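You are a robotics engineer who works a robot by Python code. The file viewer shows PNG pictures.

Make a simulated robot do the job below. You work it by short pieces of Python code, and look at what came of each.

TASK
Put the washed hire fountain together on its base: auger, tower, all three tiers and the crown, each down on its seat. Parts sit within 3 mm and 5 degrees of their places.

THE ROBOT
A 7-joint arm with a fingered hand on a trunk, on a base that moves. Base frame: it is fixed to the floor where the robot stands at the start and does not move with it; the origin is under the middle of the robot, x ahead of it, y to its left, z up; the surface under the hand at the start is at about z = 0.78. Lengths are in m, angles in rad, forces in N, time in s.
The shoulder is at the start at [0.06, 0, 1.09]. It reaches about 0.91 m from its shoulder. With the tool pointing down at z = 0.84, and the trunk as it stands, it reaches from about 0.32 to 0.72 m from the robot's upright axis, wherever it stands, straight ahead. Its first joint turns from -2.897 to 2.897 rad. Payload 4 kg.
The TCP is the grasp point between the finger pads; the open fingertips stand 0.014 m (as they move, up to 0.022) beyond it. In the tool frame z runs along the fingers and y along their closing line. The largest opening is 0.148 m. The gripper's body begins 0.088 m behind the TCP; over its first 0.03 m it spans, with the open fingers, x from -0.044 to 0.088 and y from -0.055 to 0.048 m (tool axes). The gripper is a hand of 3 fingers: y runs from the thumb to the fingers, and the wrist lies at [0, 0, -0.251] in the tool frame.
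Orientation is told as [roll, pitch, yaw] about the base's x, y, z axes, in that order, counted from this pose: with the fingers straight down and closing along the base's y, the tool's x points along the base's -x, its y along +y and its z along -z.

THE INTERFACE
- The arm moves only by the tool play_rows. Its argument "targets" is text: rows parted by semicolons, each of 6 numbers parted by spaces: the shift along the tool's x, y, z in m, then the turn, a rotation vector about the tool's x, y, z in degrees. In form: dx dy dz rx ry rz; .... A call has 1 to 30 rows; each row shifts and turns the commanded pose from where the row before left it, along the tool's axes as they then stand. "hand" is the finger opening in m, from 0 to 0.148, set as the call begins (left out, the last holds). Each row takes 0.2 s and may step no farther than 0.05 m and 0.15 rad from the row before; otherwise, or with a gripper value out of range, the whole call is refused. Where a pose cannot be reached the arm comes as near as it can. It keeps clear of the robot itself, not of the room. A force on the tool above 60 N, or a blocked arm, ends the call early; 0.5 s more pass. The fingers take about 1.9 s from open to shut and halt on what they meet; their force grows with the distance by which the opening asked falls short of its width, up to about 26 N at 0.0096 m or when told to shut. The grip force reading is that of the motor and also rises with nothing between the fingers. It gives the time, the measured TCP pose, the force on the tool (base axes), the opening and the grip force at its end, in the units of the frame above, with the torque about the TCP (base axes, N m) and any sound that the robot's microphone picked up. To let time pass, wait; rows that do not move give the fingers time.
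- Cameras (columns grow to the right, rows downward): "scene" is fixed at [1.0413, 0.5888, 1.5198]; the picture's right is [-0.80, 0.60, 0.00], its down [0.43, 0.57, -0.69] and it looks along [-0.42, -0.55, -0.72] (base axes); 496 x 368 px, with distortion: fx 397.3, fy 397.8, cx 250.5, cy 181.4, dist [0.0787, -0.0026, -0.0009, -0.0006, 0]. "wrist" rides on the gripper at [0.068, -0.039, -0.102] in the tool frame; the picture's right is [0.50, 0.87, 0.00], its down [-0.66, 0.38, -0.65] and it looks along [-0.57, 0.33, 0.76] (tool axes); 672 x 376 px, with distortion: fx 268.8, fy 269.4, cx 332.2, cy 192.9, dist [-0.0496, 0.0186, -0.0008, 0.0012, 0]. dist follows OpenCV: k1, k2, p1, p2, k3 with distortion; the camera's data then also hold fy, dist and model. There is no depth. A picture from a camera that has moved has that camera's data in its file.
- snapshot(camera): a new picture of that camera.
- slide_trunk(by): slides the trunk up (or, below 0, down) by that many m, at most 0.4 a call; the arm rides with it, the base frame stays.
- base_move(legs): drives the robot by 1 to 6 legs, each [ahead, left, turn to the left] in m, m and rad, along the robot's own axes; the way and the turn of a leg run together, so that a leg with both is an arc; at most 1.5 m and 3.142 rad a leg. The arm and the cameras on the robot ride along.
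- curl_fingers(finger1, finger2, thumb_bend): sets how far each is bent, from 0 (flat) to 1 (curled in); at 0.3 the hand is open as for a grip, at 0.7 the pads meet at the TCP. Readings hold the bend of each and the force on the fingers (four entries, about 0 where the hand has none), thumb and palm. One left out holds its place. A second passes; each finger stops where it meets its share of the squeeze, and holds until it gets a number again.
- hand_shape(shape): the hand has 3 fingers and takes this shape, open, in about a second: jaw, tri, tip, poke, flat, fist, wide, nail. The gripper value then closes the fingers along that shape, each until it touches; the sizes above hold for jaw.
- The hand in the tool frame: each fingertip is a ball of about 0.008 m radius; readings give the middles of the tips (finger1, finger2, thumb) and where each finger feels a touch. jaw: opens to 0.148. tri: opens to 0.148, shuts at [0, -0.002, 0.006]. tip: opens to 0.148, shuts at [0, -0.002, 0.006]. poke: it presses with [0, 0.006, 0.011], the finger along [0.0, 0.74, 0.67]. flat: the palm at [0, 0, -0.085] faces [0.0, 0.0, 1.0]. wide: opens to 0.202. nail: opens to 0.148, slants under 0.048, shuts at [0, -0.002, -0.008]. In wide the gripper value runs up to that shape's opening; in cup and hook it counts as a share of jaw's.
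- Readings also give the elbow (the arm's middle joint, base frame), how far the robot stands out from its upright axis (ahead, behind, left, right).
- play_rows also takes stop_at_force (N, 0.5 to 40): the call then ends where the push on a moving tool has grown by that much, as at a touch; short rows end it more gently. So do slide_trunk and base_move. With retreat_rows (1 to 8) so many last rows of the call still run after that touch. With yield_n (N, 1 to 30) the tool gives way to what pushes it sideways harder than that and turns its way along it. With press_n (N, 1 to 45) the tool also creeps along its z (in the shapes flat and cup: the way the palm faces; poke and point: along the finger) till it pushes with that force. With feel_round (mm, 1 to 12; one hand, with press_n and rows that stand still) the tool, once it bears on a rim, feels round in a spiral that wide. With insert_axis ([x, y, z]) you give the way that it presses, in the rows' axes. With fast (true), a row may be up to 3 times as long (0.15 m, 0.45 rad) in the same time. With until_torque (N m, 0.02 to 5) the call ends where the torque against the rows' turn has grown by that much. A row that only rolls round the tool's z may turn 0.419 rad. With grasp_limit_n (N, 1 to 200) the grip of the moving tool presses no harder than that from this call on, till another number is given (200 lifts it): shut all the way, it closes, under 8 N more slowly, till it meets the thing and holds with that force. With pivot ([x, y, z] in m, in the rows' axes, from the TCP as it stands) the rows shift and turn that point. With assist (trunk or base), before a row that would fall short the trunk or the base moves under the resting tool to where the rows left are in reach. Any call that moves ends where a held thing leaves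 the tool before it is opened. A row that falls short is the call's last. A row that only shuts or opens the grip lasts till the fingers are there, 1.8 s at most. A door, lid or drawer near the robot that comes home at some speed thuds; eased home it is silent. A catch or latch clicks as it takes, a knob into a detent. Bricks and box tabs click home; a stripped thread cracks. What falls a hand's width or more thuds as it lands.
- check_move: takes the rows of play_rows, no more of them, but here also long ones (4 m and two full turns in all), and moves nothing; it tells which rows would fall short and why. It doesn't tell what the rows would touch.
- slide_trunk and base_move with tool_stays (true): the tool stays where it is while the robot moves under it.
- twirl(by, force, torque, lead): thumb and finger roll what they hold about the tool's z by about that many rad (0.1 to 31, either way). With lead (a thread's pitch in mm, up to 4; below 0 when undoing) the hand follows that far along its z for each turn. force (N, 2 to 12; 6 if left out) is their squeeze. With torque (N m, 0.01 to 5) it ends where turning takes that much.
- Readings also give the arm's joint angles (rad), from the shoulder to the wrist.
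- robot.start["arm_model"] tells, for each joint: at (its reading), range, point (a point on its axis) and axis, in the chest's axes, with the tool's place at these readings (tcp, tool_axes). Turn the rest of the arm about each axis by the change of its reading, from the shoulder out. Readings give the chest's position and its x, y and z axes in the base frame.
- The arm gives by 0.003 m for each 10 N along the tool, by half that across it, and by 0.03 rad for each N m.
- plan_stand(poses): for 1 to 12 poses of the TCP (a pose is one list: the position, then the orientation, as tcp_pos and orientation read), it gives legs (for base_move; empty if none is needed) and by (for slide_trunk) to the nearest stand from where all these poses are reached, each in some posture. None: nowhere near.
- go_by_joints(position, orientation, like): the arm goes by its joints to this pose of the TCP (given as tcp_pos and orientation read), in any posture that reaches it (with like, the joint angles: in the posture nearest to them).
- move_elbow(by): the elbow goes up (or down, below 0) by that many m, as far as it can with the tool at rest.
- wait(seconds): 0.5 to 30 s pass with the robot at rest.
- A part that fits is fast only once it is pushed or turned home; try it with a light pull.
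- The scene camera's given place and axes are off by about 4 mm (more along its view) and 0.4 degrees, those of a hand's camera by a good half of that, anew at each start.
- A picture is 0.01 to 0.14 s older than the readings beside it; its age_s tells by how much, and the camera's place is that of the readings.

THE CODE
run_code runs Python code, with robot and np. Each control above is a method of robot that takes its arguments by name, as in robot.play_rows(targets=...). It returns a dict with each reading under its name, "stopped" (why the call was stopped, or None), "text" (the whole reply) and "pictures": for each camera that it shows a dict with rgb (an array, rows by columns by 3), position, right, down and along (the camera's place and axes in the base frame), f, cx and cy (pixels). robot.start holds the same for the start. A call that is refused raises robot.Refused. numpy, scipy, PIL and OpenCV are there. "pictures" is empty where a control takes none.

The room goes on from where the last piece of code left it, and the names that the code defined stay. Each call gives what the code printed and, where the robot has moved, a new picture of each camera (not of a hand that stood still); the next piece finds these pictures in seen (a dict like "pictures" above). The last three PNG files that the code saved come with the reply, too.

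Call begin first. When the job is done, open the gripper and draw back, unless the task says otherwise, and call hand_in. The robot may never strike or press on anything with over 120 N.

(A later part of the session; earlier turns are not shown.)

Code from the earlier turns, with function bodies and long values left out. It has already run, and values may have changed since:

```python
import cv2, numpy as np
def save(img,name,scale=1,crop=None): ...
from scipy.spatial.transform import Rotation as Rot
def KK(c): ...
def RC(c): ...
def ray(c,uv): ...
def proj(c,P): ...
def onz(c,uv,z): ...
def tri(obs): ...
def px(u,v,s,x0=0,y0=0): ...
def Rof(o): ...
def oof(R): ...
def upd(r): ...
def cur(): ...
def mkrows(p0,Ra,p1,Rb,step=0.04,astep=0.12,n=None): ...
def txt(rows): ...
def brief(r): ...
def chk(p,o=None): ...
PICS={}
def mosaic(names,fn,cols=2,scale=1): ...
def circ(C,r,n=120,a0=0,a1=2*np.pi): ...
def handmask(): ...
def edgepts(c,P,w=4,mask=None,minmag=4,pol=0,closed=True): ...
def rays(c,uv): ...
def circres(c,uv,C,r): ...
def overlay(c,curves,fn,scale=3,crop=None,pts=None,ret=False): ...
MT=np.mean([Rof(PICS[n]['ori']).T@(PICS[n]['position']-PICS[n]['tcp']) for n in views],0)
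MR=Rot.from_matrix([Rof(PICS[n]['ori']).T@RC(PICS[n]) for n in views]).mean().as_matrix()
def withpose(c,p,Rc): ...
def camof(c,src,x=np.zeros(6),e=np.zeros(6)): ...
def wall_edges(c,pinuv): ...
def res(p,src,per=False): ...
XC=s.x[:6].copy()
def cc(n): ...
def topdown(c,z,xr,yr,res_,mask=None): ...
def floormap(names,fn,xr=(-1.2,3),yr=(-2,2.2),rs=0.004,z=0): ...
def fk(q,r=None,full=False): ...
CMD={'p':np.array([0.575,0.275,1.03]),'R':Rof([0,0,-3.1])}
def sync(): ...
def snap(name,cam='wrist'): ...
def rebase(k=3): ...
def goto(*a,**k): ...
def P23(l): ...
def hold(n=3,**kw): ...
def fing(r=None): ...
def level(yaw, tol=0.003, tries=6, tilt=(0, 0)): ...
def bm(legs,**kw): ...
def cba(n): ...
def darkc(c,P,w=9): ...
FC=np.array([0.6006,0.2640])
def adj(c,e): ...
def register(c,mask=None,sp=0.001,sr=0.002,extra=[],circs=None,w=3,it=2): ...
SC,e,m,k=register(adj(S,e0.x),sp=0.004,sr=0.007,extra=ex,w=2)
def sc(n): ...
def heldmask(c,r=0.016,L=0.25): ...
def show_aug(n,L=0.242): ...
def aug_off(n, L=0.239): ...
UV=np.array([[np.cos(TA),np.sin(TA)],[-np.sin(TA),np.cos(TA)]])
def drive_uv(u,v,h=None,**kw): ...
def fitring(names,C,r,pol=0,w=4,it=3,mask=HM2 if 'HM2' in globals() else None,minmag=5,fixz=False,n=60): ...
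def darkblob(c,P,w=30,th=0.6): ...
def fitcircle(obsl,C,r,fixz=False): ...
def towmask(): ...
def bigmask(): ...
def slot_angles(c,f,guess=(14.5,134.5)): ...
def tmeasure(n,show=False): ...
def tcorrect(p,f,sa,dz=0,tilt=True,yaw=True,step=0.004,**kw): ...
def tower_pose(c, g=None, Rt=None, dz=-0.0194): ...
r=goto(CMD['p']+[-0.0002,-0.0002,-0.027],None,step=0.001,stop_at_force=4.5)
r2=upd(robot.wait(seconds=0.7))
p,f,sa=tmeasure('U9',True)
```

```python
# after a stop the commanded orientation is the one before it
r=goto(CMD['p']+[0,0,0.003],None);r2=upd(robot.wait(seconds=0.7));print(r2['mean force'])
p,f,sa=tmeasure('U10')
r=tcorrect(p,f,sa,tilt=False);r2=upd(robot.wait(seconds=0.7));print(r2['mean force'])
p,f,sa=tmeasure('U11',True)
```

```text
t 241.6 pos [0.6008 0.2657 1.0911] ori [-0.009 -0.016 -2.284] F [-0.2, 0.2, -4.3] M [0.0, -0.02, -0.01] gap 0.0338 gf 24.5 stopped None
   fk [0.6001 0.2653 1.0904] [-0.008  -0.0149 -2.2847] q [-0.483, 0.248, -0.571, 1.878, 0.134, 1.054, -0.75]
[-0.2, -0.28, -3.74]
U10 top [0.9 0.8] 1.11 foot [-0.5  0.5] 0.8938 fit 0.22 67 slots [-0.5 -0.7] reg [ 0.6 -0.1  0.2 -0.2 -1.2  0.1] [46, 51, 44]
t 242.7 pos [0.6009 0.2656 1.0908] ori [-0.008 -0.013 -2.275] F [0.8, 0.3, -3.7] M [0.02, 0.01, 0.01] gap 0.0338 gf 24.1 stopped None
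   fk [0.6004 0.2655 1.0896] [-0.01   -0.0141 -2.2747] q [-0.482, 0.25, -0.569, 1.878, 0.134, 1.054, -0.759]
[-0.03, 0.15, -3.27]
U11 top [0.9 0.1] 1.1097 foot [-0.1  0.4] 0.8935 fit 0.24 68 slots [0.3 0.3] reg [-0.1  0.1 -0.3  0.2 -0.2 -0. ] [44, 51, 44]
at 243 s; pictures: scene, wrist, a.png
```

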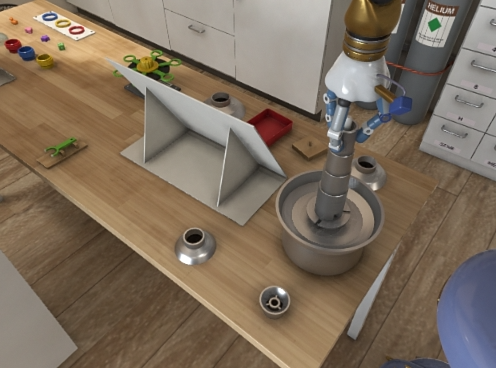

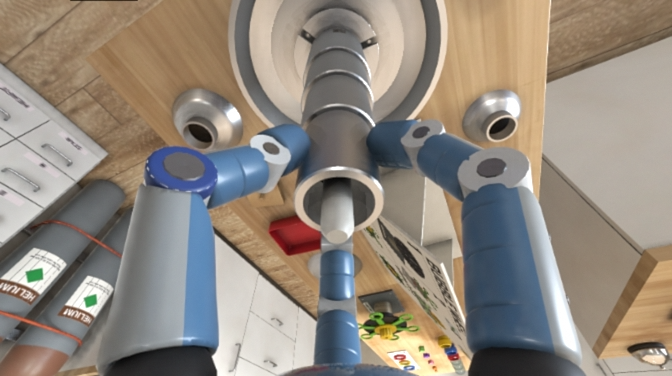

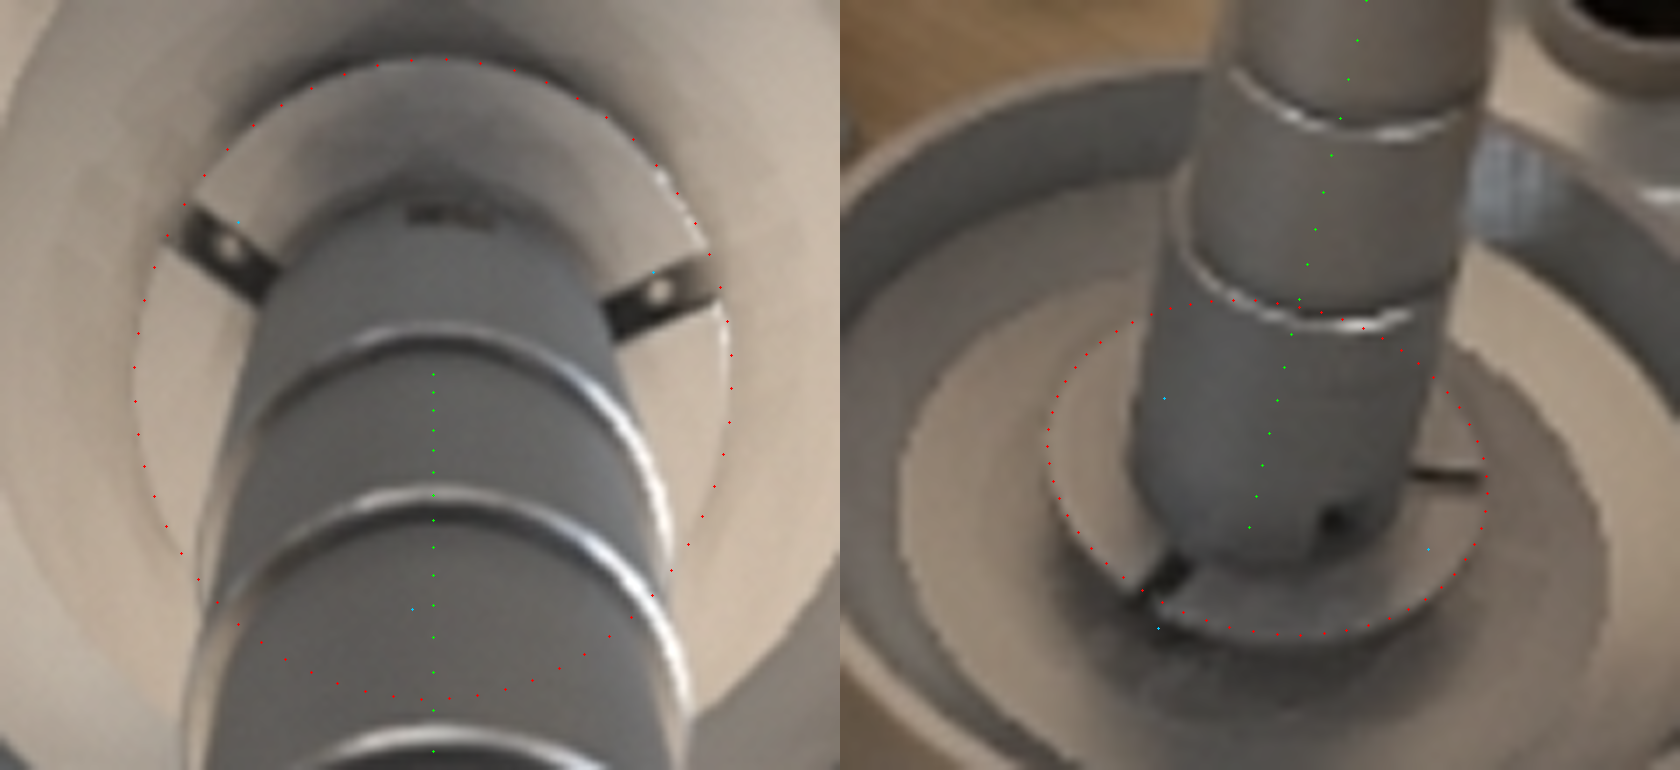

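```python
r=goto(CMD['p']+[0,0,-0.024],None,step=0.0008,stop_at_force=4.5);r2=upd(robot.wait(seconds=0.7));print(r2['mean force'],r2['tcp_pos']);fing()
p,f,sa=tmeasure('U12',True)
```

```text
SYNC 
t 248.8 pos [0.601  0.2643 1.0744] ori [-0.008 -0.013 -2.275] F [-0.2, 0.1, -1.6] M [0.0, -0.04, 0.02] gap 0.0338 gf 24.3 stopped stopped in row 25: the force on the tool changed by as much as was asked; the commanded pose now lies on the row's line, as far along as the tool got
   fk [0.5997 0.2651 1.074 ] [-0.0084 -0.0136 -2.274 ] q [-0.469, 0.271, -0.56, 1.904, 0.15, 1.009, -0.775]
[-0.18, 0.02, -2.25] [0.6011, 0.2641, 1.0745]
gap 0.0338 gf 24.0 bend [0.62, 0.62, 0.61] ff [22.0, 21.4, 0.1, 0.0, 21.6, 0.0] tips [[0.0211, 0.0121, 0.0054], [-0.0197, 0.0124, 0.0054], [-0.0001, -0.0223, 0.0054]]
U12 top [ 0.3 -0.1] 1.0938 foot [ 0.4 -0. ] 0.8776 fit 0.25 59 slots [0.1 0.3] reg [-0.3  0.2  0.2  0.1  0.  -0.1] [46, 48, 40]
at 249 s; pictures: scene, wrist, a.png
```

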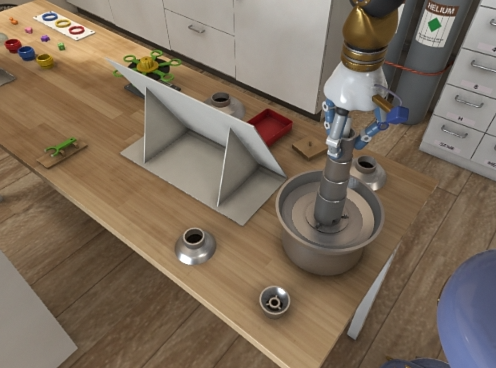

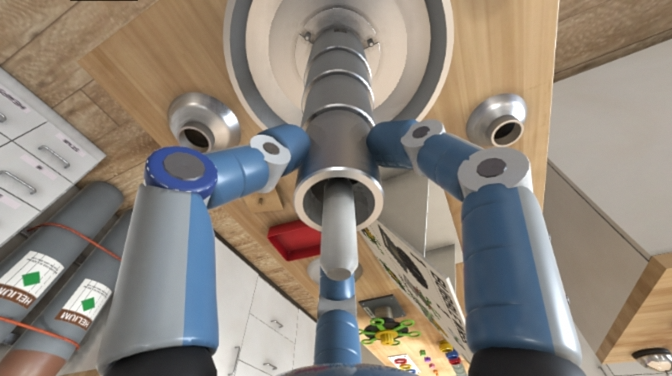

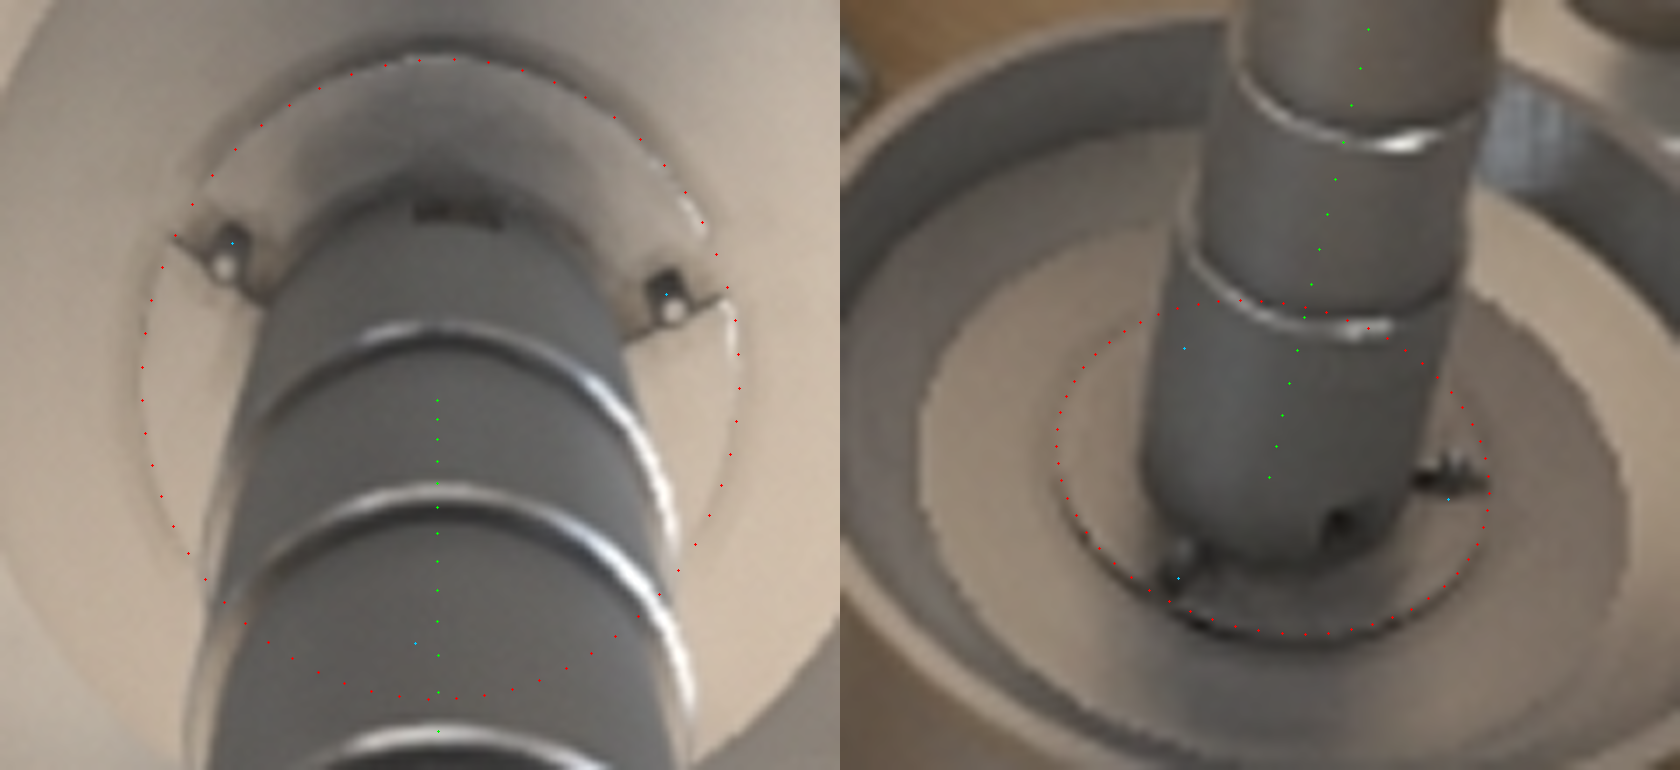

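```python
r=goto(CMD['p']+[0,0,-0.004],None,step=0.0005,stop_at_force=6);r2=upd(robot.wait(seconds=0.7));print(r2['mean force'],r2['tcp_pos']);fing()
p,f,sa=tmeasure('U13')
```

```text
SYNC 
t 251.2 pos [0.6005 0.2634 1.0746] ori [-0.008 -0.013 -2.273] F [-1.0, 0.3, -1.9] M [0.0, -0.01, -0.01] gap 0.0338 gf 24.3 stopped stopped in row 6: the force on the tool changed by as much as was asked; the commanded pose now lies on the row's line, as far along as the tool got
   fk [0.5989 0.2647 1.0742] [-0.0081 -0.0121 -2.2758] q [-0.466, 0.272, -0.56, 1.902, 0.152, 1.011, -0.777]
[-0.42, -0.11, -1.66] [0.5996, 0.2654, 1.0747]
gap 0.0338 gf 24.2 bend [0.62, 0.62, 0.61] ff [21.9, 21.7, 0.1, 0.0, 21.7, 0.1] tips [[0.0211, 0.0121, 0.0054], [-0.0197, 0.0124, 0.0054], [-0.0001, -0.0223, 0.0054]]
U13 top [0.5 0.1] 1.0938 foot [0.5 0.1] 0.8776 fit 0.25 62 slots [-0.2 -0. ] reg [ 0.4 -0.2  0.  -0.3 -0.5  0.1] [47, 48, 40]
at 252 s; pictures: scene, wrist
```

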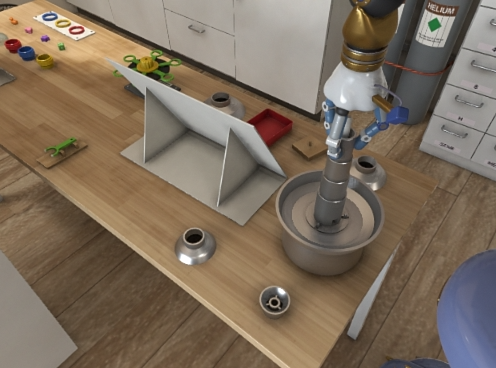

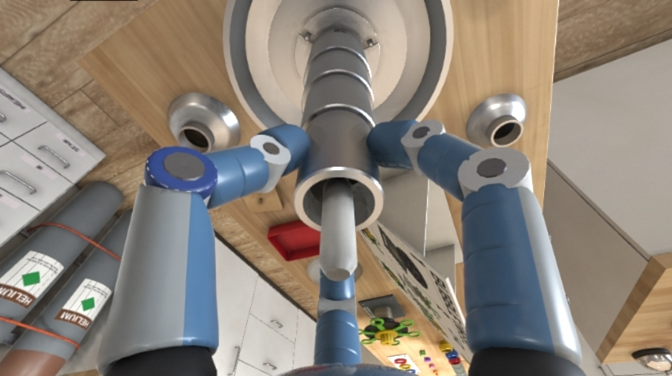

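```python
r=hold(4,hand=0.0,grasp_limit_n=6);fing()
r=hold(3,hand=0.046);fing()
r=hold(1,hand=0.09);fing()
r=goto(CMD['p']+[0,0,0.10],None,step=0.015,stop_at_force=4)
r=goto([0.60,0.264,1.18],[0,0,-2.36]);snap('V1')
r=goto([0.60,0.264,1.18],[0,0,-3.9]);snap('V2')
r=goto([0.60,0.264,1.18],[0,0,-2.5],quiet=True)
r=goto([0.60,0.264,1.18],[0,0,-0.6]);snap('V3')
VN=['V1','V2','V3']
print('inner',fitring(VN,[*FC,1.093],0.015,w=3));print('flange',fitring(VN,[*FC,0.877],0.0438,w=2,minmag=3,mask=(np.arange(376)[:,None]>50)&np.ones((1,672),bool)))
mosaic([cv2.resize(PICS[n]['rgb'][0:180,260:410],None,fx=4,fy=4,interpolation=cv2.INTER_CUBIC) for n in VN],'a.png',3)
```

```text
gap 0.0341 gf 6.1 bend [0.61, 0.61, 0.61] ff [6.1, 6.3, 0.0, 0.0, 6.0, 0.0] tips [[0.0207, 0.0131, 0.0044], [-0.0209, 0.0113, 0.0068], [0.0001, -0.0242, 0.0054]]
gap 0.0456 gf 0.1 bend [0.58, 0.58, 0.57] ff [0.0, 0.1, 0.0, 0.1, 0.0, 0.0] tips [[0.0259, 0.015, 0.0061], [-0.0269, 0.0148, 0.006], [0.0002, -0.0312, 0.0062]]
gap 0.0888 gf 0.0 bend [0.46, 0.46, 0.46] ff [0.0, 0.0, 0.1, 0.0, 0.0, 0.0] tips [[0.0459, 0.0262, 0.0059], [-0.0449, 0.0258, 0.0058], [-0.0002, -0.0532, 0.0063]]
t 260.6 pos [0.5991 0.2638 1.1731] ori [-0.008 -0.013 -2.275] F [0.5, 0.5, 0.2] M [0.03, 0.04, -0.03] gap 0.0893 gf 0.1 stopped None
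   fk [0.5994 0.2641 1.1729] [-0.0074 -0.0151 -2.2779] q [-0.478, 0.171, -0.559, 1.7, 0.077, 1.293, -0.712]
t 261.1 pos [0.6002 0.2657 1.1785] ori [ 0.     0.    -2.362] F [0.1, -0.2, 0.7] M [-0.03, -0.05, -0.02] gap 0.0893 gf 0.0 stopped None
   fk [0.6005 0.2646 1.1782] [-0.0008 -0.0009 -2.3598] q [-0.476, 0.171, -0.565, 1.684, 0.093, 1.314, -0.641]
t 264.2 pos [0.6008 0.2648 1.1802] ori [-0.007 -0.005  2.381] F [-0.2, 0.2, -0.3] M [0.0, -0.03, -0.01] gap 0.0893 gf 0.1 stopped None
   fk [0.6008 0.2652 1.1779] [-0.0052 -0.0037  2.3824] q [-0.623, 0.195, -0.747, 1.681, 0.138, 1.325, 0.857]
t 270.7 pos [0.6012 0.266  1.1804] ori [ 0.004  0.001 -0.604] F [-0.5, -0.3, 0.5] M [-0.02, -0.01, 0.01] gap 0.0893 gf 0.1 stopped None
   fk [0.6012 0.2656 1.1784] [ 0.0042 -0.0017 -0.6034] q [-0.271, 0.154, -0.332, 1.684, 0.056, 1.314, -2.363]
inner (array([0.6006, 0.2644, 1.0947, 0.0148]), np.float64(0.3554780505054859), [49, 47, 52])
flange (array([0.6009, 0.2647, 0.8774, 0.0434]), np.float64(0.1720278008792153), [26, 25, 25])
at 271 s; pictures: scene, wrist, a.png
```

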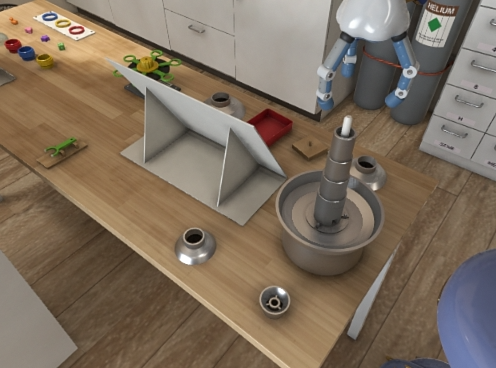

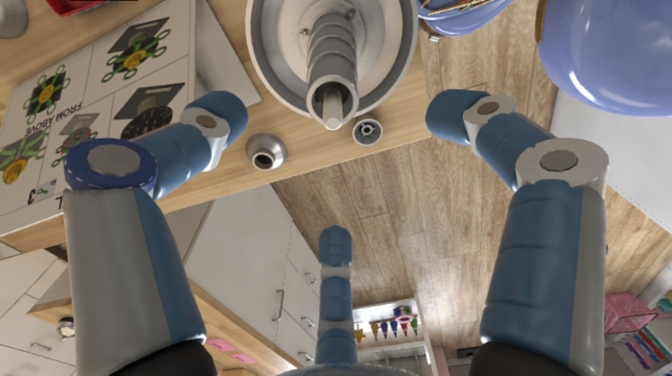

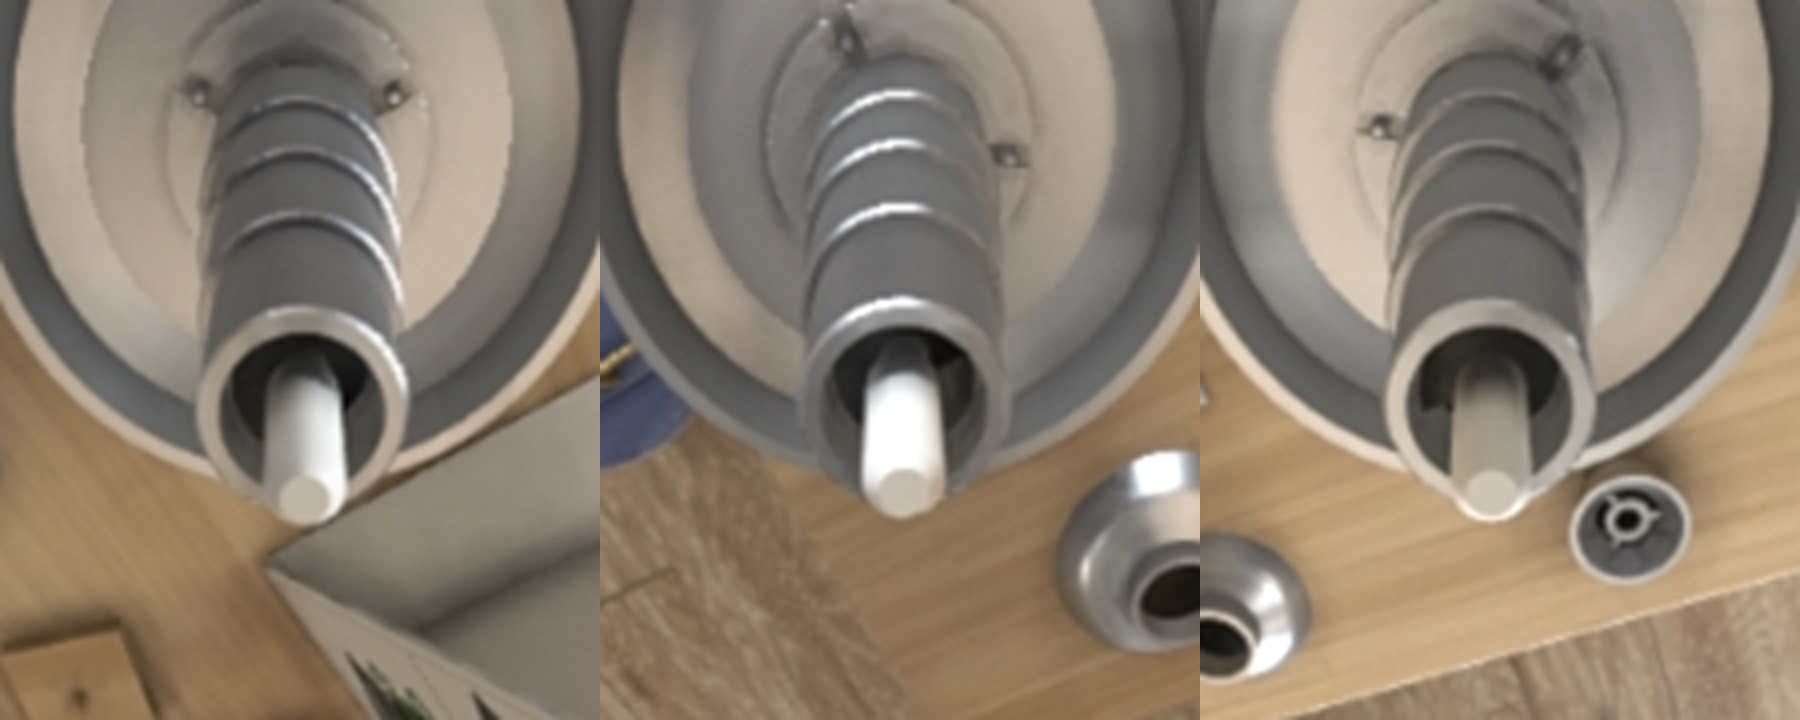

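```python
for z,rr in ((0.94,0.026),(0.99,0.0235),(1.04,0.021)):
    pass
c=cc('V1');s_=sc('U12s')
# near points of the three step rings, from the scene picture before and the wrist picture when held
cT=cc('T11');Tc=np.array([0.9507,-0.2424])
d=(cT['position'][:2]-Tc);d/=np.linalg.norm(d)
for v,rr in ((189,0.0265),(284,0.0235),(417,0.0205)):
    zs=np.arange(0.8,1.0,0.0005);vs=proj(cT,[[*(Tc+d*rr),z] for z in zs])[:,1];print(rr,zs[np.argmin(abs(vs-px(0,v,4)[1]))]-1.0014+1.094)
print('cabinet corner uv',UV@onz(SC,px(962,365,3),0)[:2],'bottles',UV@onz(SC,[415,122],0)[:2],UV@onz(SC,[370,108],0)[:2],'drawers',UV@onz(SC,[420,170],0)[:2])
r=goto([0.60,0.33,1.25],[0,0,-2.2],step=0.03)
r=drive_uv(0.657,0.61);r=drive_uv(-0.03,0.61,h=-0.3);r=drive_uv(-0.03,-0.03)
```

```text
0.0265 0.9425999999999946
0.0235 0.9940999999999889
0.0205 1.0400999999999838
cabinet corner uv [-0.6532 -0.5811] bottles [-0.9994 -0.1294] [-0.9635 -0.4075] drawers [-0.6203  0.0594]
t 273.9 pos [0.6018 0.3312 1.2496] ori [ 0.     0.003 -2.206] F [0.3, -0.2, -0.3] M [0.01, 0.02, -0.02] gap 0.0893 gf 0.0 stopped None
   fk [0.6017 0.3314 1.2483] [ 0.0011  0.0035 -2.2061] q [-0.344, -0.058, -0.305, 1.702, -0.014, 1.496, -0.648]
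t 274.8 pos [0.5931 0.3631 1.2478] ori [-0.002  0.005 -2.204] F [-0.1, 0.1, -0.3] M [0.05, 0.0, -0.01] gap 0.0893 gf 0.0 stopped None
base [0.4852, 0.7537, -1.326] [0.482, 0.336, 0.325, 0.289] [0.487, 0.7506, 1.1502]
uv [0.6563 0.6105]
t 281.7 pos [0.2127 0.4734 1.2497] ori [ 0.001  0.005 -1.161] F [0.3, -0.5, 0.6] M [0.03, -0.04, 0.03] gap 0.0893 gf 0.1 stopped None
base [-0.1772, 0.5758, -0.28] [0.481, 0.294, 0.325, 0.283] [-0.178, 0.5781, 1.1513]
uv [-0.0295  0.6017]
t 285.3 pos [ 0.3596 -0.1456  1.2504] ori [ 0.001  0.005 -1.161] F [0.2, 0.1, 0.1] M [-0.02, -0.02, -0.04] gap 0.0893 gf 0.0 stopped None
base [-0.0272, -0.0412, -0.278] [0.48, 0.301, 0.325, 0.28] [-0.03, -0.0411, 1.1499]
uv [-0.0365 -0.0332]
at 285 s; pictures: scene, wrist
```

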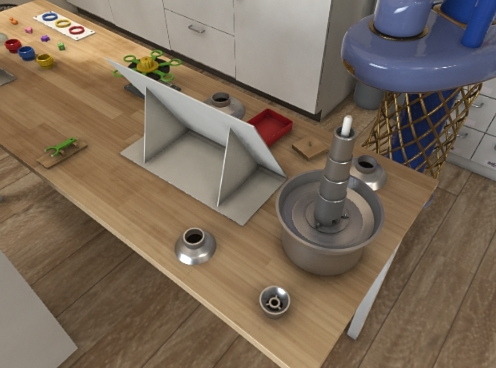

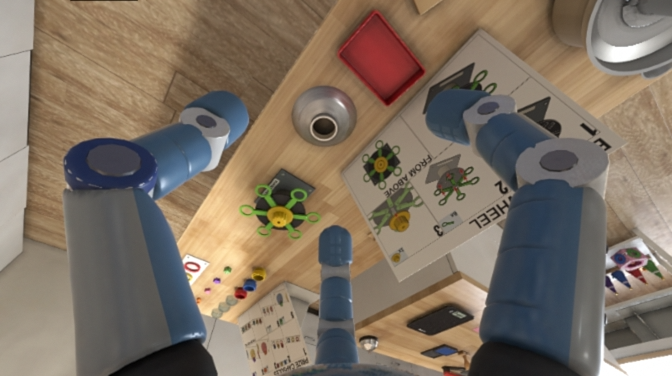

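```python
r=goto([0.42,-0.12,1.0],[0,0,-0.9],step=0.03)
r=upd(robot.curl_fingers(finger1=0.3,finger2=0.3,thumb_bend=0.3));fing()
KN=[]
for b in (0.0,0.15,0.5,0.7,0.85,1.0):
    r=upd(robot.curl_fingers(thumb_bend=b));r=upd(robot.wait(seconds=0.8));fing();snap('k%d'%int(b*100));snap('ks%d'%int(b*100),'scene');KN.append(int(b*100))
mosaic(['k%d'%b for b in KN],'a.png')
mosaic([cv2.resize(PICS['ks%d'%b]['rgb'][0:110,225:345],None,fx=4,fy=4,interpolation=cv2.INTER_CUBIC) for b in KN],'b.png',3)
```

```text
t 287.7 pos [ 0.4211 -0.1185  0.9992] ori [-0.001 -0.001 -0.905] F [0.5, 0.6, 0.2] M [-0.01, -0.01, -0.01] gap 0.0894 gf 0.1 stopped None
   fk [ 0.4212 -0.1189  0.9986] [-0.001   0.0004 -0.9059] q [-0.316, 0.346, -0.22, 2.03, 0.105, 0.777, -0.913]
gap 0.0838 gf 0.1 bend [0.43, 0.42, 0.44] ff [0.0, 0.0, 0.1, 0.0, 0.1, 0.0] tips [[0.0499, 0.0291, 0.0074], [-0.0516, 0.0305, 0.0068], [0.0002, -0.0559, 0.0084]]
gap 0.1204 gf 0.0 bend [0.4, 0.38, 0.34] ff [0.0, 0.0, 0.0, 0.1, 0.0, 0.0] tips [[0.0552, 0.0314, 0.0067], [-0.0591, 0.0341, 0.0067], [0.0, -0.0911, -0.0031]]
gap 0.1163 gf 0.0 bend [0.38, 0.32, 0.33] ff [0.1, 0.0, 0.0, 0.0, 0.0, 0.1] tips [[0.0568, 0.0337, 0.0075], [-0.0688, 0.0386, 0.0069], [0.0004, -0.0849, 0.0023]]
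gap 0.0911 gf 0.2 bend [0.38, 0.3, 0.37] ff [0.1, 0.0, 0.0, 0.1, 0.0, 0.1] tips [[0.0568, 0.0337, 0.0075], [-0.0708, 0.0406, 0.0062], [0.0006, -0.055, 0.0094]]
gap 0.0706 gf 0.0 bend [0.38, 0.3, 0.62] ff [0.1, 0.0, 0.0, 0.0, 0.1, 0.0] tips [[0.0568, 0.0337, 0.0075], [-0.0708, 0.0406, 0.0062], [-0.0006, -0.0293, 0.0105]]
gap 0.0493 gf 0.1 bend [0.38, 0.3, 0.77] ff [0.0, 0.0, 0.0, 0.1, 0.0, 0.1] tips [[0.0568, 0.0337, 0.0075], [-0.0708, 0.0406, 0.0062], [-0.0007, 0.0079, -0.0061]]
gap 0.0516 gf 0.0 bend [0.38, 0.3, 1.0] ff [0.1, 0.1, 0.0, 0.1, 0.0, 0.0] tips [[0.0568, 0.0337, 0.0075], [-0.0708, 0.0406, 0.0062], [-0.0009, 0.0258, -0.0256]]
at 301 s; pictures: scene, wrist, a.png, b.png
```

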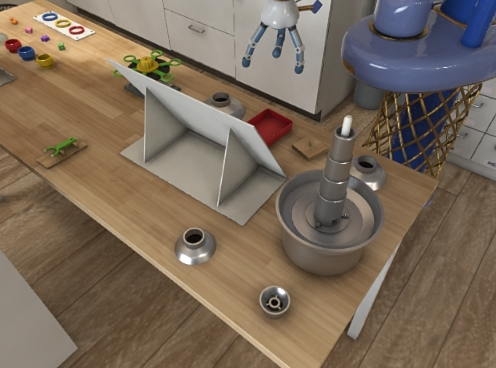

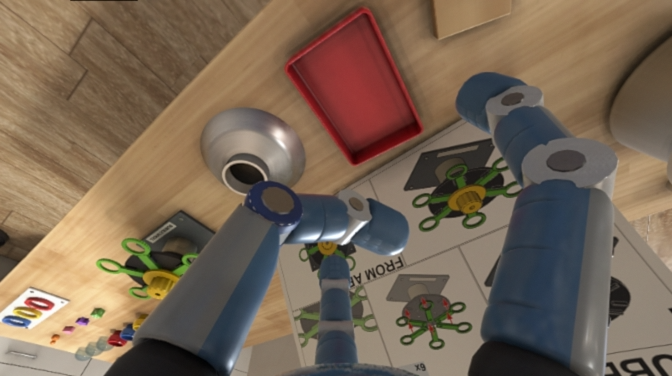

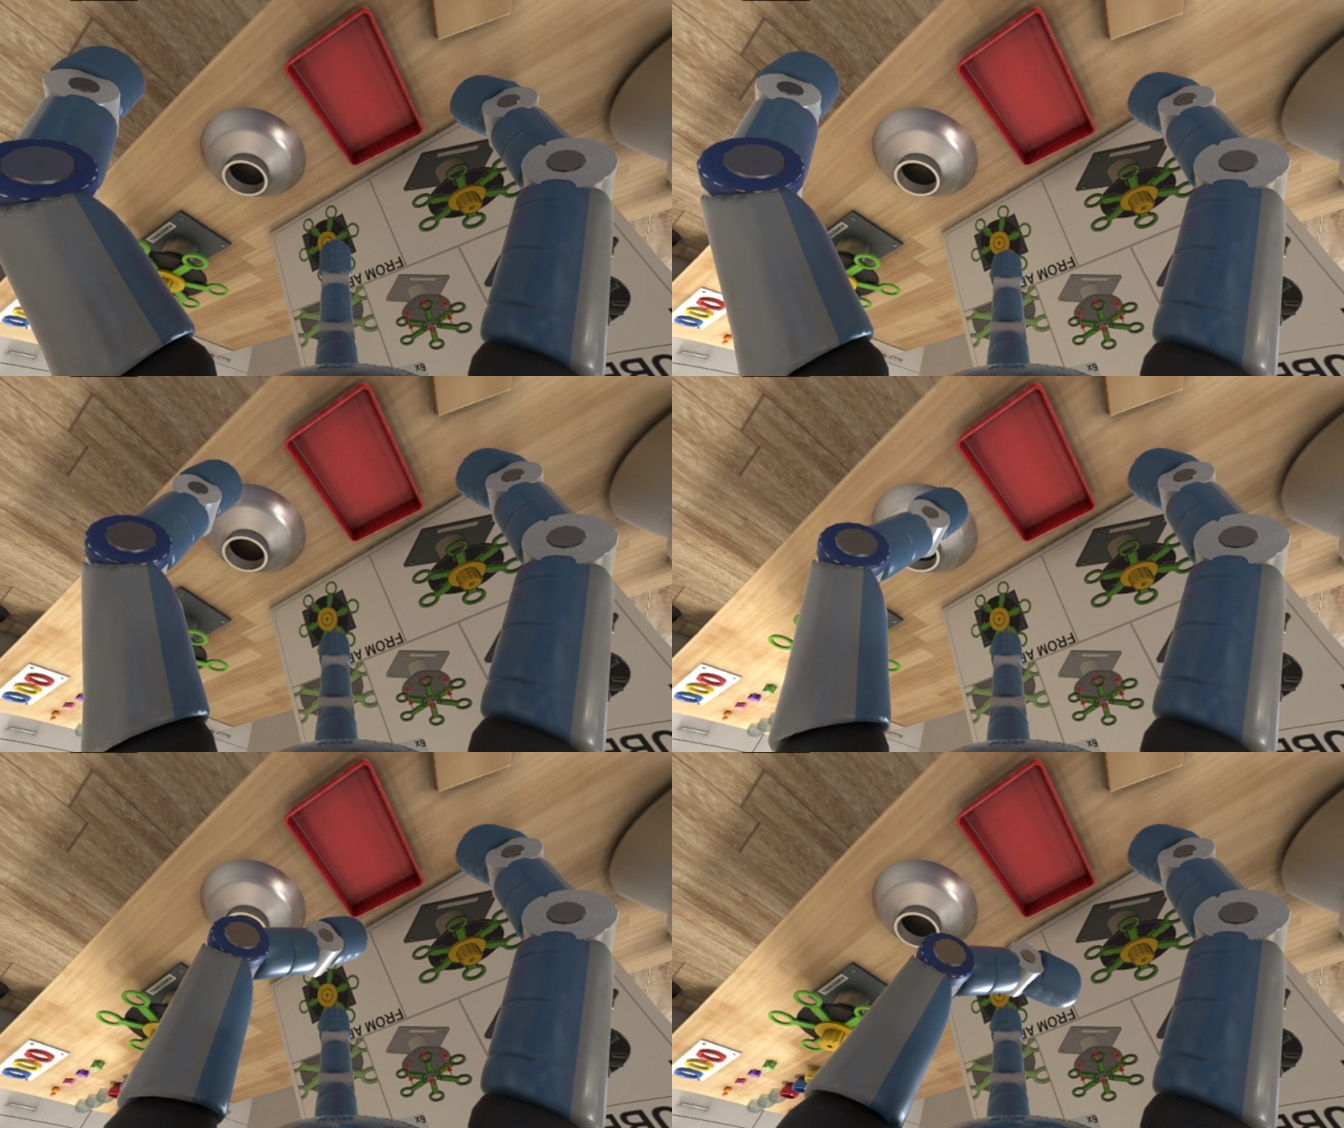

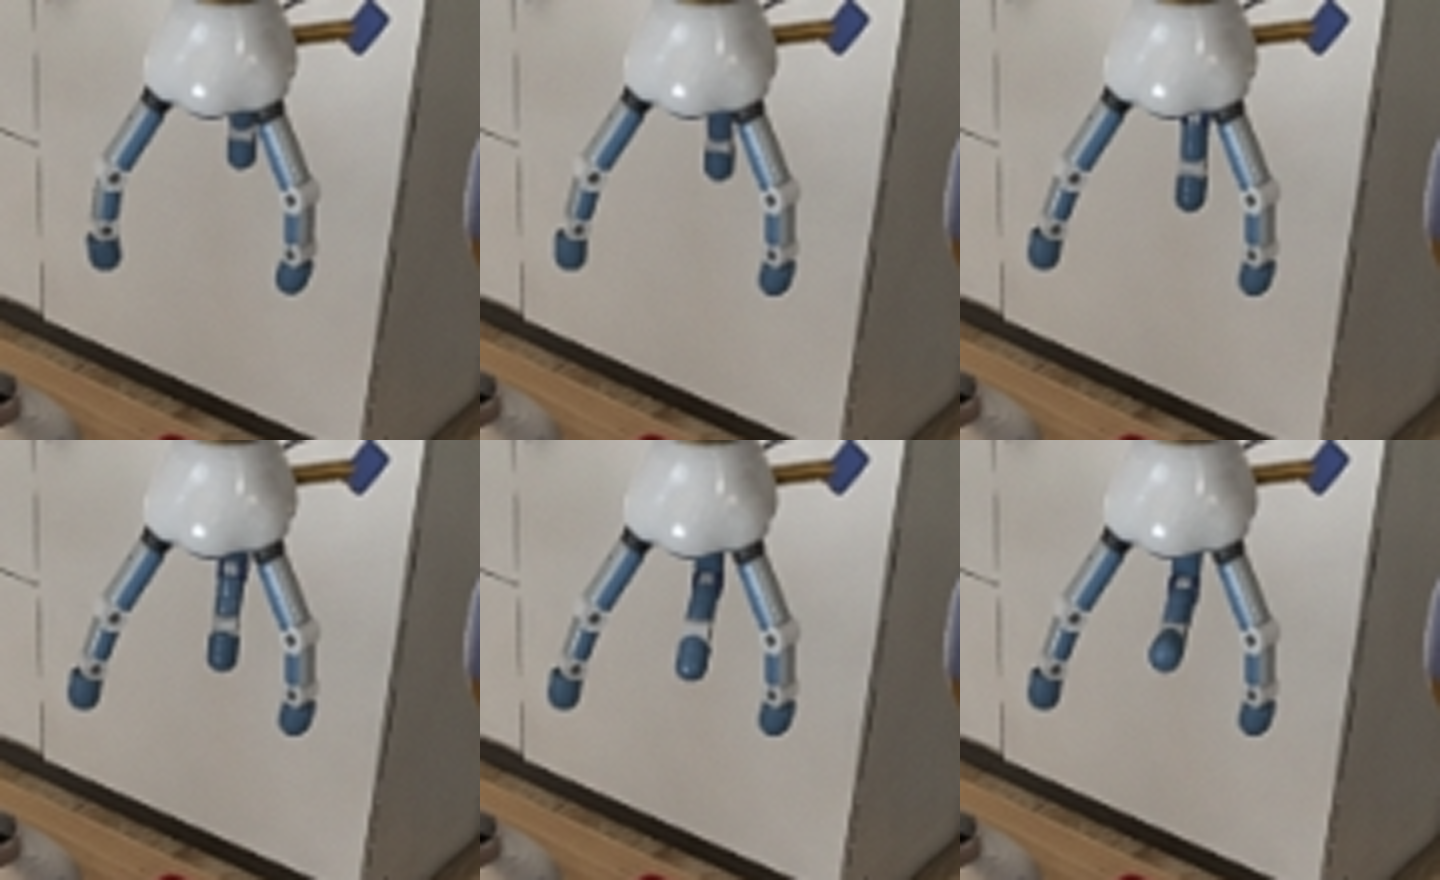

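```python
for i in range(7):
    r=upd(robot.curl_fingers(thumb_bend=0.0));print(r['clock'],r['fingertips'][2],r['bend'])
r=upd(robot.wait(seconds=1));fing();snap('k0');snap('ks0','scene')
for b in (0.4,0.45,0.5,0.55,0.6):
    r=upd(robot.curl_fingers(finger1=b,finger2=b));r=upd(robot.wait(seconds=0.6));print(b,end=' ');fing()
```

```text
302.7 [-0.0003, 0.0132, -0.0114] [0.38, 0.3, 0.86]
304.0 [0.0, -0.0076, 0.001] [0.38, 0.3, 0.67]
305.3 [0.0001, -0.0333, 0.0091] [0.38, 0.3, 0.59]
306.6 [0.0, -0.06, 0.0084] [0.38, 0.3, 0.38]
307.9 [0.0, -0.0861, -0.0007] [0.38, 0.3, 0.34]
309.2 [0.0, -0.0978, -0.0048] [0.38, 0.3, 0.32]
310.3 [-0.0011, -0.1027, -0.0076] [0.38, 0.3, 0.09]
gap 0.1401 gf 0.0 bend [0.38, 0.3, 0.0] ff [0.1, 0.0, 0.1, 0.1, 0.0, 0.0] tips [[0.0568, 0.0337, 0.0075], [-0.0708, 0.0406, 0.0062], [0.0001, -0.1101, -0.013]]
0.4 gap 0.1396 gf 0.1 bend [0.4, 0.31, 0.0] ff [0.0, 0.0, 0.0, 0.0, 0.0, 0.0] tips [[0.0552, 0.0316, 0.0051], [-0.0693, 0.0401, 0.0063], [-0.0002, -0.1112, -0.0146]]
0.45 gap 0.133 gf 0.1 bend [0.45, 0.37, 0.0] ff [0.0, 0.1, 0.1, 0.1, 0.0, 0.0] tips [[0.0476, 0.0273, 0.0057], [-0.0603, 0.0342, 0.0079], [-0.0002, -0.1112, -0.0146]]
0.5 gap 0.1263 gf 0.0 bend [0.5, 0.43, 0.0] ff [0.0, 0.0, 0.0, 0.1, 0.0, 0.1] tips [[0.0403, 0.0228, 0.0059], [-0.0488, 0.0278, 0.0082], [-0.0002, -0.1112, -0.0146]]
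0.55 gap 0.1203 gf 0.0 bend [0.54, 0.5, 0.0] ff [0.0, 0.1, 0.1, 0.1, 0.0, 0.0] tips [[0.0321, 0.0186, 0.0061], [-0.0382, 0.0219, 0.0103], [-0.0002, -0.1112, -0.0146]]
0.6 gap 0.1138 gf 0.1 bend [0.6, 0.59, 0.0] ff [0.0, 0.0, 0.0, 0.1, 0.0, 0.0] tips [[0.0233, 0.0137, 0.0061], [-0.0242, 0.0139, 0.0065], [-0.0002, -0.1112, -0.0146]]
at 320 s; pictures: scene, wrist
```

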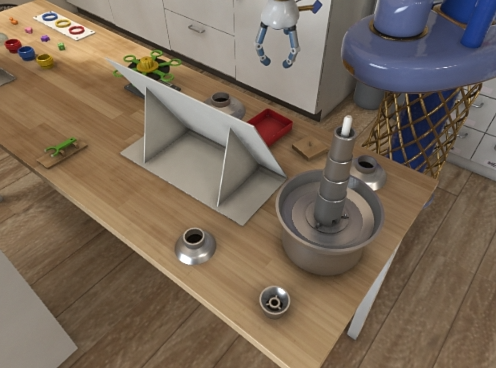

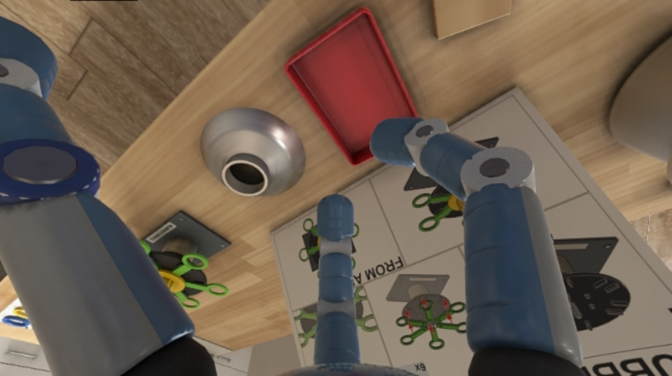

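```python
CT=withpose(PICS['w2'],MT+XC[:3],Rot.from_rotvec(XC[3:]).as_matrix()@MR)
def onx(uv,x=0.0105):
    o,d=ray(CT,uv);P=o+d*(x-o[0])/d[0];return np.array([-P[1],P[2]])
FM=[] # tip r, tip z, pip, dip
for tr,tz,a,b in [(0.011,0.004,(211,173),(292,157)),(0.023,0.005,(181,165),(270,147)),(0.0335,0.006,(155,160),(247,137)),(0.046,0.006,(126,160),(220,127)),(0.082,0.006,px(277,368,2.3),px(315,206,2.3)),(0.111,-0.0146,(40,165),(3,72))]:
    A,B=onx(a),onx(b);FM.append([tr,tz,*A,*B]);print(tr,A,B,np.linalg.norm(A-B),np.linalg.norm(B-[tr,tz]))
FM=np.array(FM)
DIRS={'f1':np.array([0.866,0.5,0]),'f2':np.array([-0.866,0.5,0]),'th':np.array([0,-1.,0])}
def finger_pts(name,r):
    v=[np.interp(r,FM[:,0],FM[:,k]) for k in range(6)];e=DIRS[name];Z=np.array([0,0,1.])
    tip=e*r+Z*v[1];pip=e*v[2]+Z*v[3];dip=e*v[4]+Z*v[5];base=e*0.036+Z*-0.092
    out=[(tip,0.008)]
    for a,b,ra,rb in((tip,dip,0.008,0.0105),(dip,pip,0.0105,0.012),(pip,base,0.012,0.012)):
        out+=[(a+(b-a)*t,ra+(rb-ra)*t) for t in np.linspace(0.25,1,4)]
    return out
# tier profile from the side views
c=cc('c1');Cc=np.array([0.5042,-0.276]);d=c['position'][:2]-Cc;d/=np.linalg.norm(d)
zs=np.arange(0.78,0.83,0.0002);vs=proj(c,[[*(Cc+d*0.029),z] for z in zs])[:,1];print('collar bottom',zs[np.argmin(abs(vs-px(0,329,2.3)[1]))],'top',zs[np.argmin(abs(vs-px(0,351,2.3)[1]))])
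def config(rT,Rc,theta,ridle=0.082):
    D=2*(Rc+0.007);r2=(-rT+np.sqrt(4*D*D-3*rT*rT))/2
    TT=finger_pts('th',rT)[0][0];T2=finger_pts('f2',r2)[0][0];cen=(TT+T2)/2;l=(T2-TT)/np.linalg.norm(T2-TT)
    up=np.cross(l,[0,0,1.]);up/=np.linalg.norm(up);up*=np.sign(up[1]);back=np.cross(l,up);back*=-np.sign(back[2])
    vert=np.cos(theta)*back+np.sin(theta)*up
    return r2,cen,l,vert
def clear(rT,Rc,theta,seat=0.953,ridle=0.082):
    r2,cen,l,vert=config(rT,Rc,theta)
    P=finger_pts('th',rT)[1:]+finger_pts('f2',r2)[1:]+finger_pts('f1',ridle)
    P+=[(np.array([0.046*np.cos(a),0.046*np.sin(a),z]),0.0) for a in np.arange(0,6.28,0.2) for z in np.arange(-0.25,-0.084,0.015)]+[(np.array([0.068,-0.039,-0.108]),0.022)]
    X=np.array([p for p,_ in P])-cen;rad=np.array([q for _,q in P]);h=X@vert;rho=np.linalg.norm(X-np.outer(h,vert),axis=1)
    z=seat+h;tw=np.where(z<0.994,0.0237,np.where(z<1.04,0.021,np.where(z<1.10,0.019,0.006)))
    tower=np.where(z<1.125,rho-tw,np.hypot(z-1.125,np.maximum(rho-0.006,0)))-rad
    cone=np.interp(rho,[Rc,0.06,0.072],[-0.012,-0.024,-0.04]);k=rho<0.08
    return r2,tower.min(),((h-cone)*0.93-rad)[k].min(),(h-rad).min()+0.039
for rT in(0.011,0.02,0.03):
    for th in(30,35,40,45,55):print(rT,th,np.round(clear(rT,0.029,np.radians(th)),4))
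```

```text
0.011 [ 0.0474 -0.0409] [ 0.0255 -0.0166] 0.03276640765933839 0.02519519971487898
0.023 [ 0.055  -0.0424] [ 0.0343 -0.0167] 0.033068000529718054 0.024412303613723974
0.0335 [ 0.0608 -0.0442] [ 0.0429 -0.017 ] 0.03260501430188349 0.02481960642713914
0.046 [ 0.0657 -0.0478] [ 0.0521 -0.0183] 0.032541924965196804 0.025046931269838816
0.082 [ 0.0667 -0.0484] [ 0.0783 -0.0185] 0.032136067761341695 0.02473398746345451
0.111 [ 0.0765 -0.0575] [ 0.0984 -0.0353] 0.031216115427336516 0.024222895780184193
collar bottom 0.8103999999999967 top 0.8267999999999949
0.011 30 [ 0.0659 -0.0119  0.0088  0.0333]
0.011 35 [ 0.0659 -0.0039  0.0084  0.0329]
0.011 40 [0.0659 0.0034 0.0079 0.0324]
0.011 45 [0.0659 0.0039 0.0075 0.0319]
0.011 55 [0.0659 0.004  0.0066 0.0288]
0.02 30 [ 0.0599 -0.0169  0.0092  0.0339]
0.02 35 [ 0.0599 -0.0111  0.0088  0.0335]
0.02 40 [ 0.0599 -0.0033  0.0084  0.033 ]
0.02 45 [0.0599 0.0044 0.008  0.0326]
0.02 55 [0.0599 0.0045 0.0072 0.0316]
0.03 30 [ 0.0521 -0.0172  0.0096  0.0345]
0.03 35 [ 0.0521 -0.0172  0.0093  0.0341]
0.03 40 [ 0.0521 -0.0096  0.0089  0.0337]
0.03 45 [ 0.0521 -0.0096  0.0086  0.0332]
0.03 55 [ 0.0521 -0.0075  0.0077  0.0323]
at 320 s; pictures: none, as the robot has not moved
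```

```python
r=hold(1,hand=0.14,grasp_limit_n=22);fing()
TC=np.array([0.5042,-0.276])
r=goto([0.48,-0.26,0.93],[0,0,-0.4]);snap('C1')
r=goto([0.49,-0.27,0.91],[0,0,-1.9]);snap('C2')
r=goto([0.49,-0.27,0.91],[0,0,-1.1]);snap('C3')
CN=['C1','C2','C3']
ci=fitring(CN,[*TC,0.8275],0.0248,w=3,pol=0);co=fitring(CN,[*TC,0.8275],0.029,w=2);cs=fitring(CN,[*TC,0.783],0.071,w=3,minmag=3);print(ci,co,cs,sep='\n')
mosaic([overlay(cc(n),[circ(ci[0][:3],ci[0][3],30),circ(co[0][:3],co[0][3],30),circ(cs[0][:3],cs[0][3],60)],None,3,(235,0,435,200),ret=True) for n in CN],'a.png',3)
def lean_pose(center,phi,rT=0.015,Rc=0.029,theta=np.radians(50)):
    r2,cen,l,vert=config(rT,Rc,theta)
    b=np.array([0,0,-1.]);b=b-vert*(b@vert);b/=np.linalg.norm(b)
    A=np.c_[b,np.cross(vert,b),vert];hb=np.array([np.cos(phi),np.sin(phi),0]);B=np.c_[hb,np.cross([0,0,1.],hb),[0,0,1.]]
    R=B@A.T;return np.array(center)-R@cen,R,R@l
for cen_,phi in (([*TC,0.95],160),([*TC,0.82],160),([*FC,1.18],200),([*FC,0.95],200)):
    p,R,l=lean_pose(cen_,np.radians(phi));print(p,oof(R),l);chk(p,R)
```

```text
gap 0.1388 gf 0.1 bend [0.32, 0.33, 0.32] ff [0.1, 0.1, 0.1, 0.0, 0.1, 0.0] tips [[0.0679, 0.0393, 0.0057], [-0.0669, 0.0393, 0.0062], [-0.0002, -0.0781, 0.0057]]
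t 322.9 pos [ 0.4794 -0.2572  0.9294] ori [ 0.001  0.003 -0.396] F [0.5, 1.1, -0.3] M [0.02, 0.01, 0.02] gap 0.1389 gf 0.1 stopped None
   fk [ 0.4779 -0.2587  0.9318] [-0.0024  0.0019 -0.3956] q [0.054, 0.689, -0.113, 1.682, 0.099, 0.778, -1.669]
t 325.8 pos [ 0.4897 -0.2685  0.9083] ori [-0.002  0.    -1.904] F [-0.4, 0.0, 0.3] M [-0.02, 0.01, 0.02] gap 0.1389 gf 0.0 stopped None
   fk [ 0.4878 -0.2692  0.909 ] [-0.0051 -0.0002 -1.9047] q [-0.171, 0.817, -0.456, 1.618, 0.454, 0.819, -0.424]
t 327.6 pos [ 0.4901 -0.2712  0.9087] ori [-0.003 -0.001 -1.099] F [0.0, -0.8, -0.4] M [-0.01, 0.01, -0.02] gap 0.1389 gf 0.0 stopped None
   fk [ 0.4887 -0.2707  0.9095] [-0.0034 -0.0017 -1.0998] q [-0.031, 0.78, -0.253, 1.616, 0.248, 0.778, -1.082]
(array([ 0.5024, -0.2739,  0.8322,  0.0249]), np.float64(0.2351488772781416), [60, 60, 52])
(array([ 0.5029, -0.2749,  0.8304,  0.0287]), np.float64(0.3987473199973466), [32, 60, 60])
(array([ 0.5028, -0.2742,  0.7847,  0.0722]), np.float64(0.32875520752924364), [38, 32, 36])
[ 0.5161 -0.2521  0.9617] [ 0.7453  0.5065 -2.4038] [-0.3135 -0.9496 -0.    ]
every row is in reach
fingertips at the last pose, as now bent (base frame): [[0.574, -0.242, 1.015], [0.487, -0.322, 0.949], [0.501, -0.193, 0.913]]
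[ 0.5161 -0.2521  0.8317] [ 0.7453  0.5065 -2.4038] [-0.3135 -0.9496 -0.    ]
every row is in reach
fingertips at the last pose, as now bent (base frame): [[0.574, -0.242, 0.885], [0.487, -0.321, 0.819], [0.501, -0.192, 0.783]]
[0.5944 0.2899 1.1917] [ 0.7453  0.5065 -1.7057] [ 0.3702 -0.9289 -0.    ]
every row is in reach
fingertips at the last pose, as now bent (base frame): [[0.633, 0.335, 1.246], [0.617, 0.218, 1.18], [0.545, 0.326, 1.144]]
[0.5944 0.2899 0.9617] [ 0.7453  0.5065 -1.7057] [ 0.3702 -0.9289 -0.    ]
every row is in reach
fingertips at the last pose, as now bent (base frame): [[0.633, 0.335, 1.016], [0.618, 0.218, 0.951], [0.546, 0.326, 0.914]]
at 328 s; pictures: scene, wrist, a.png
```

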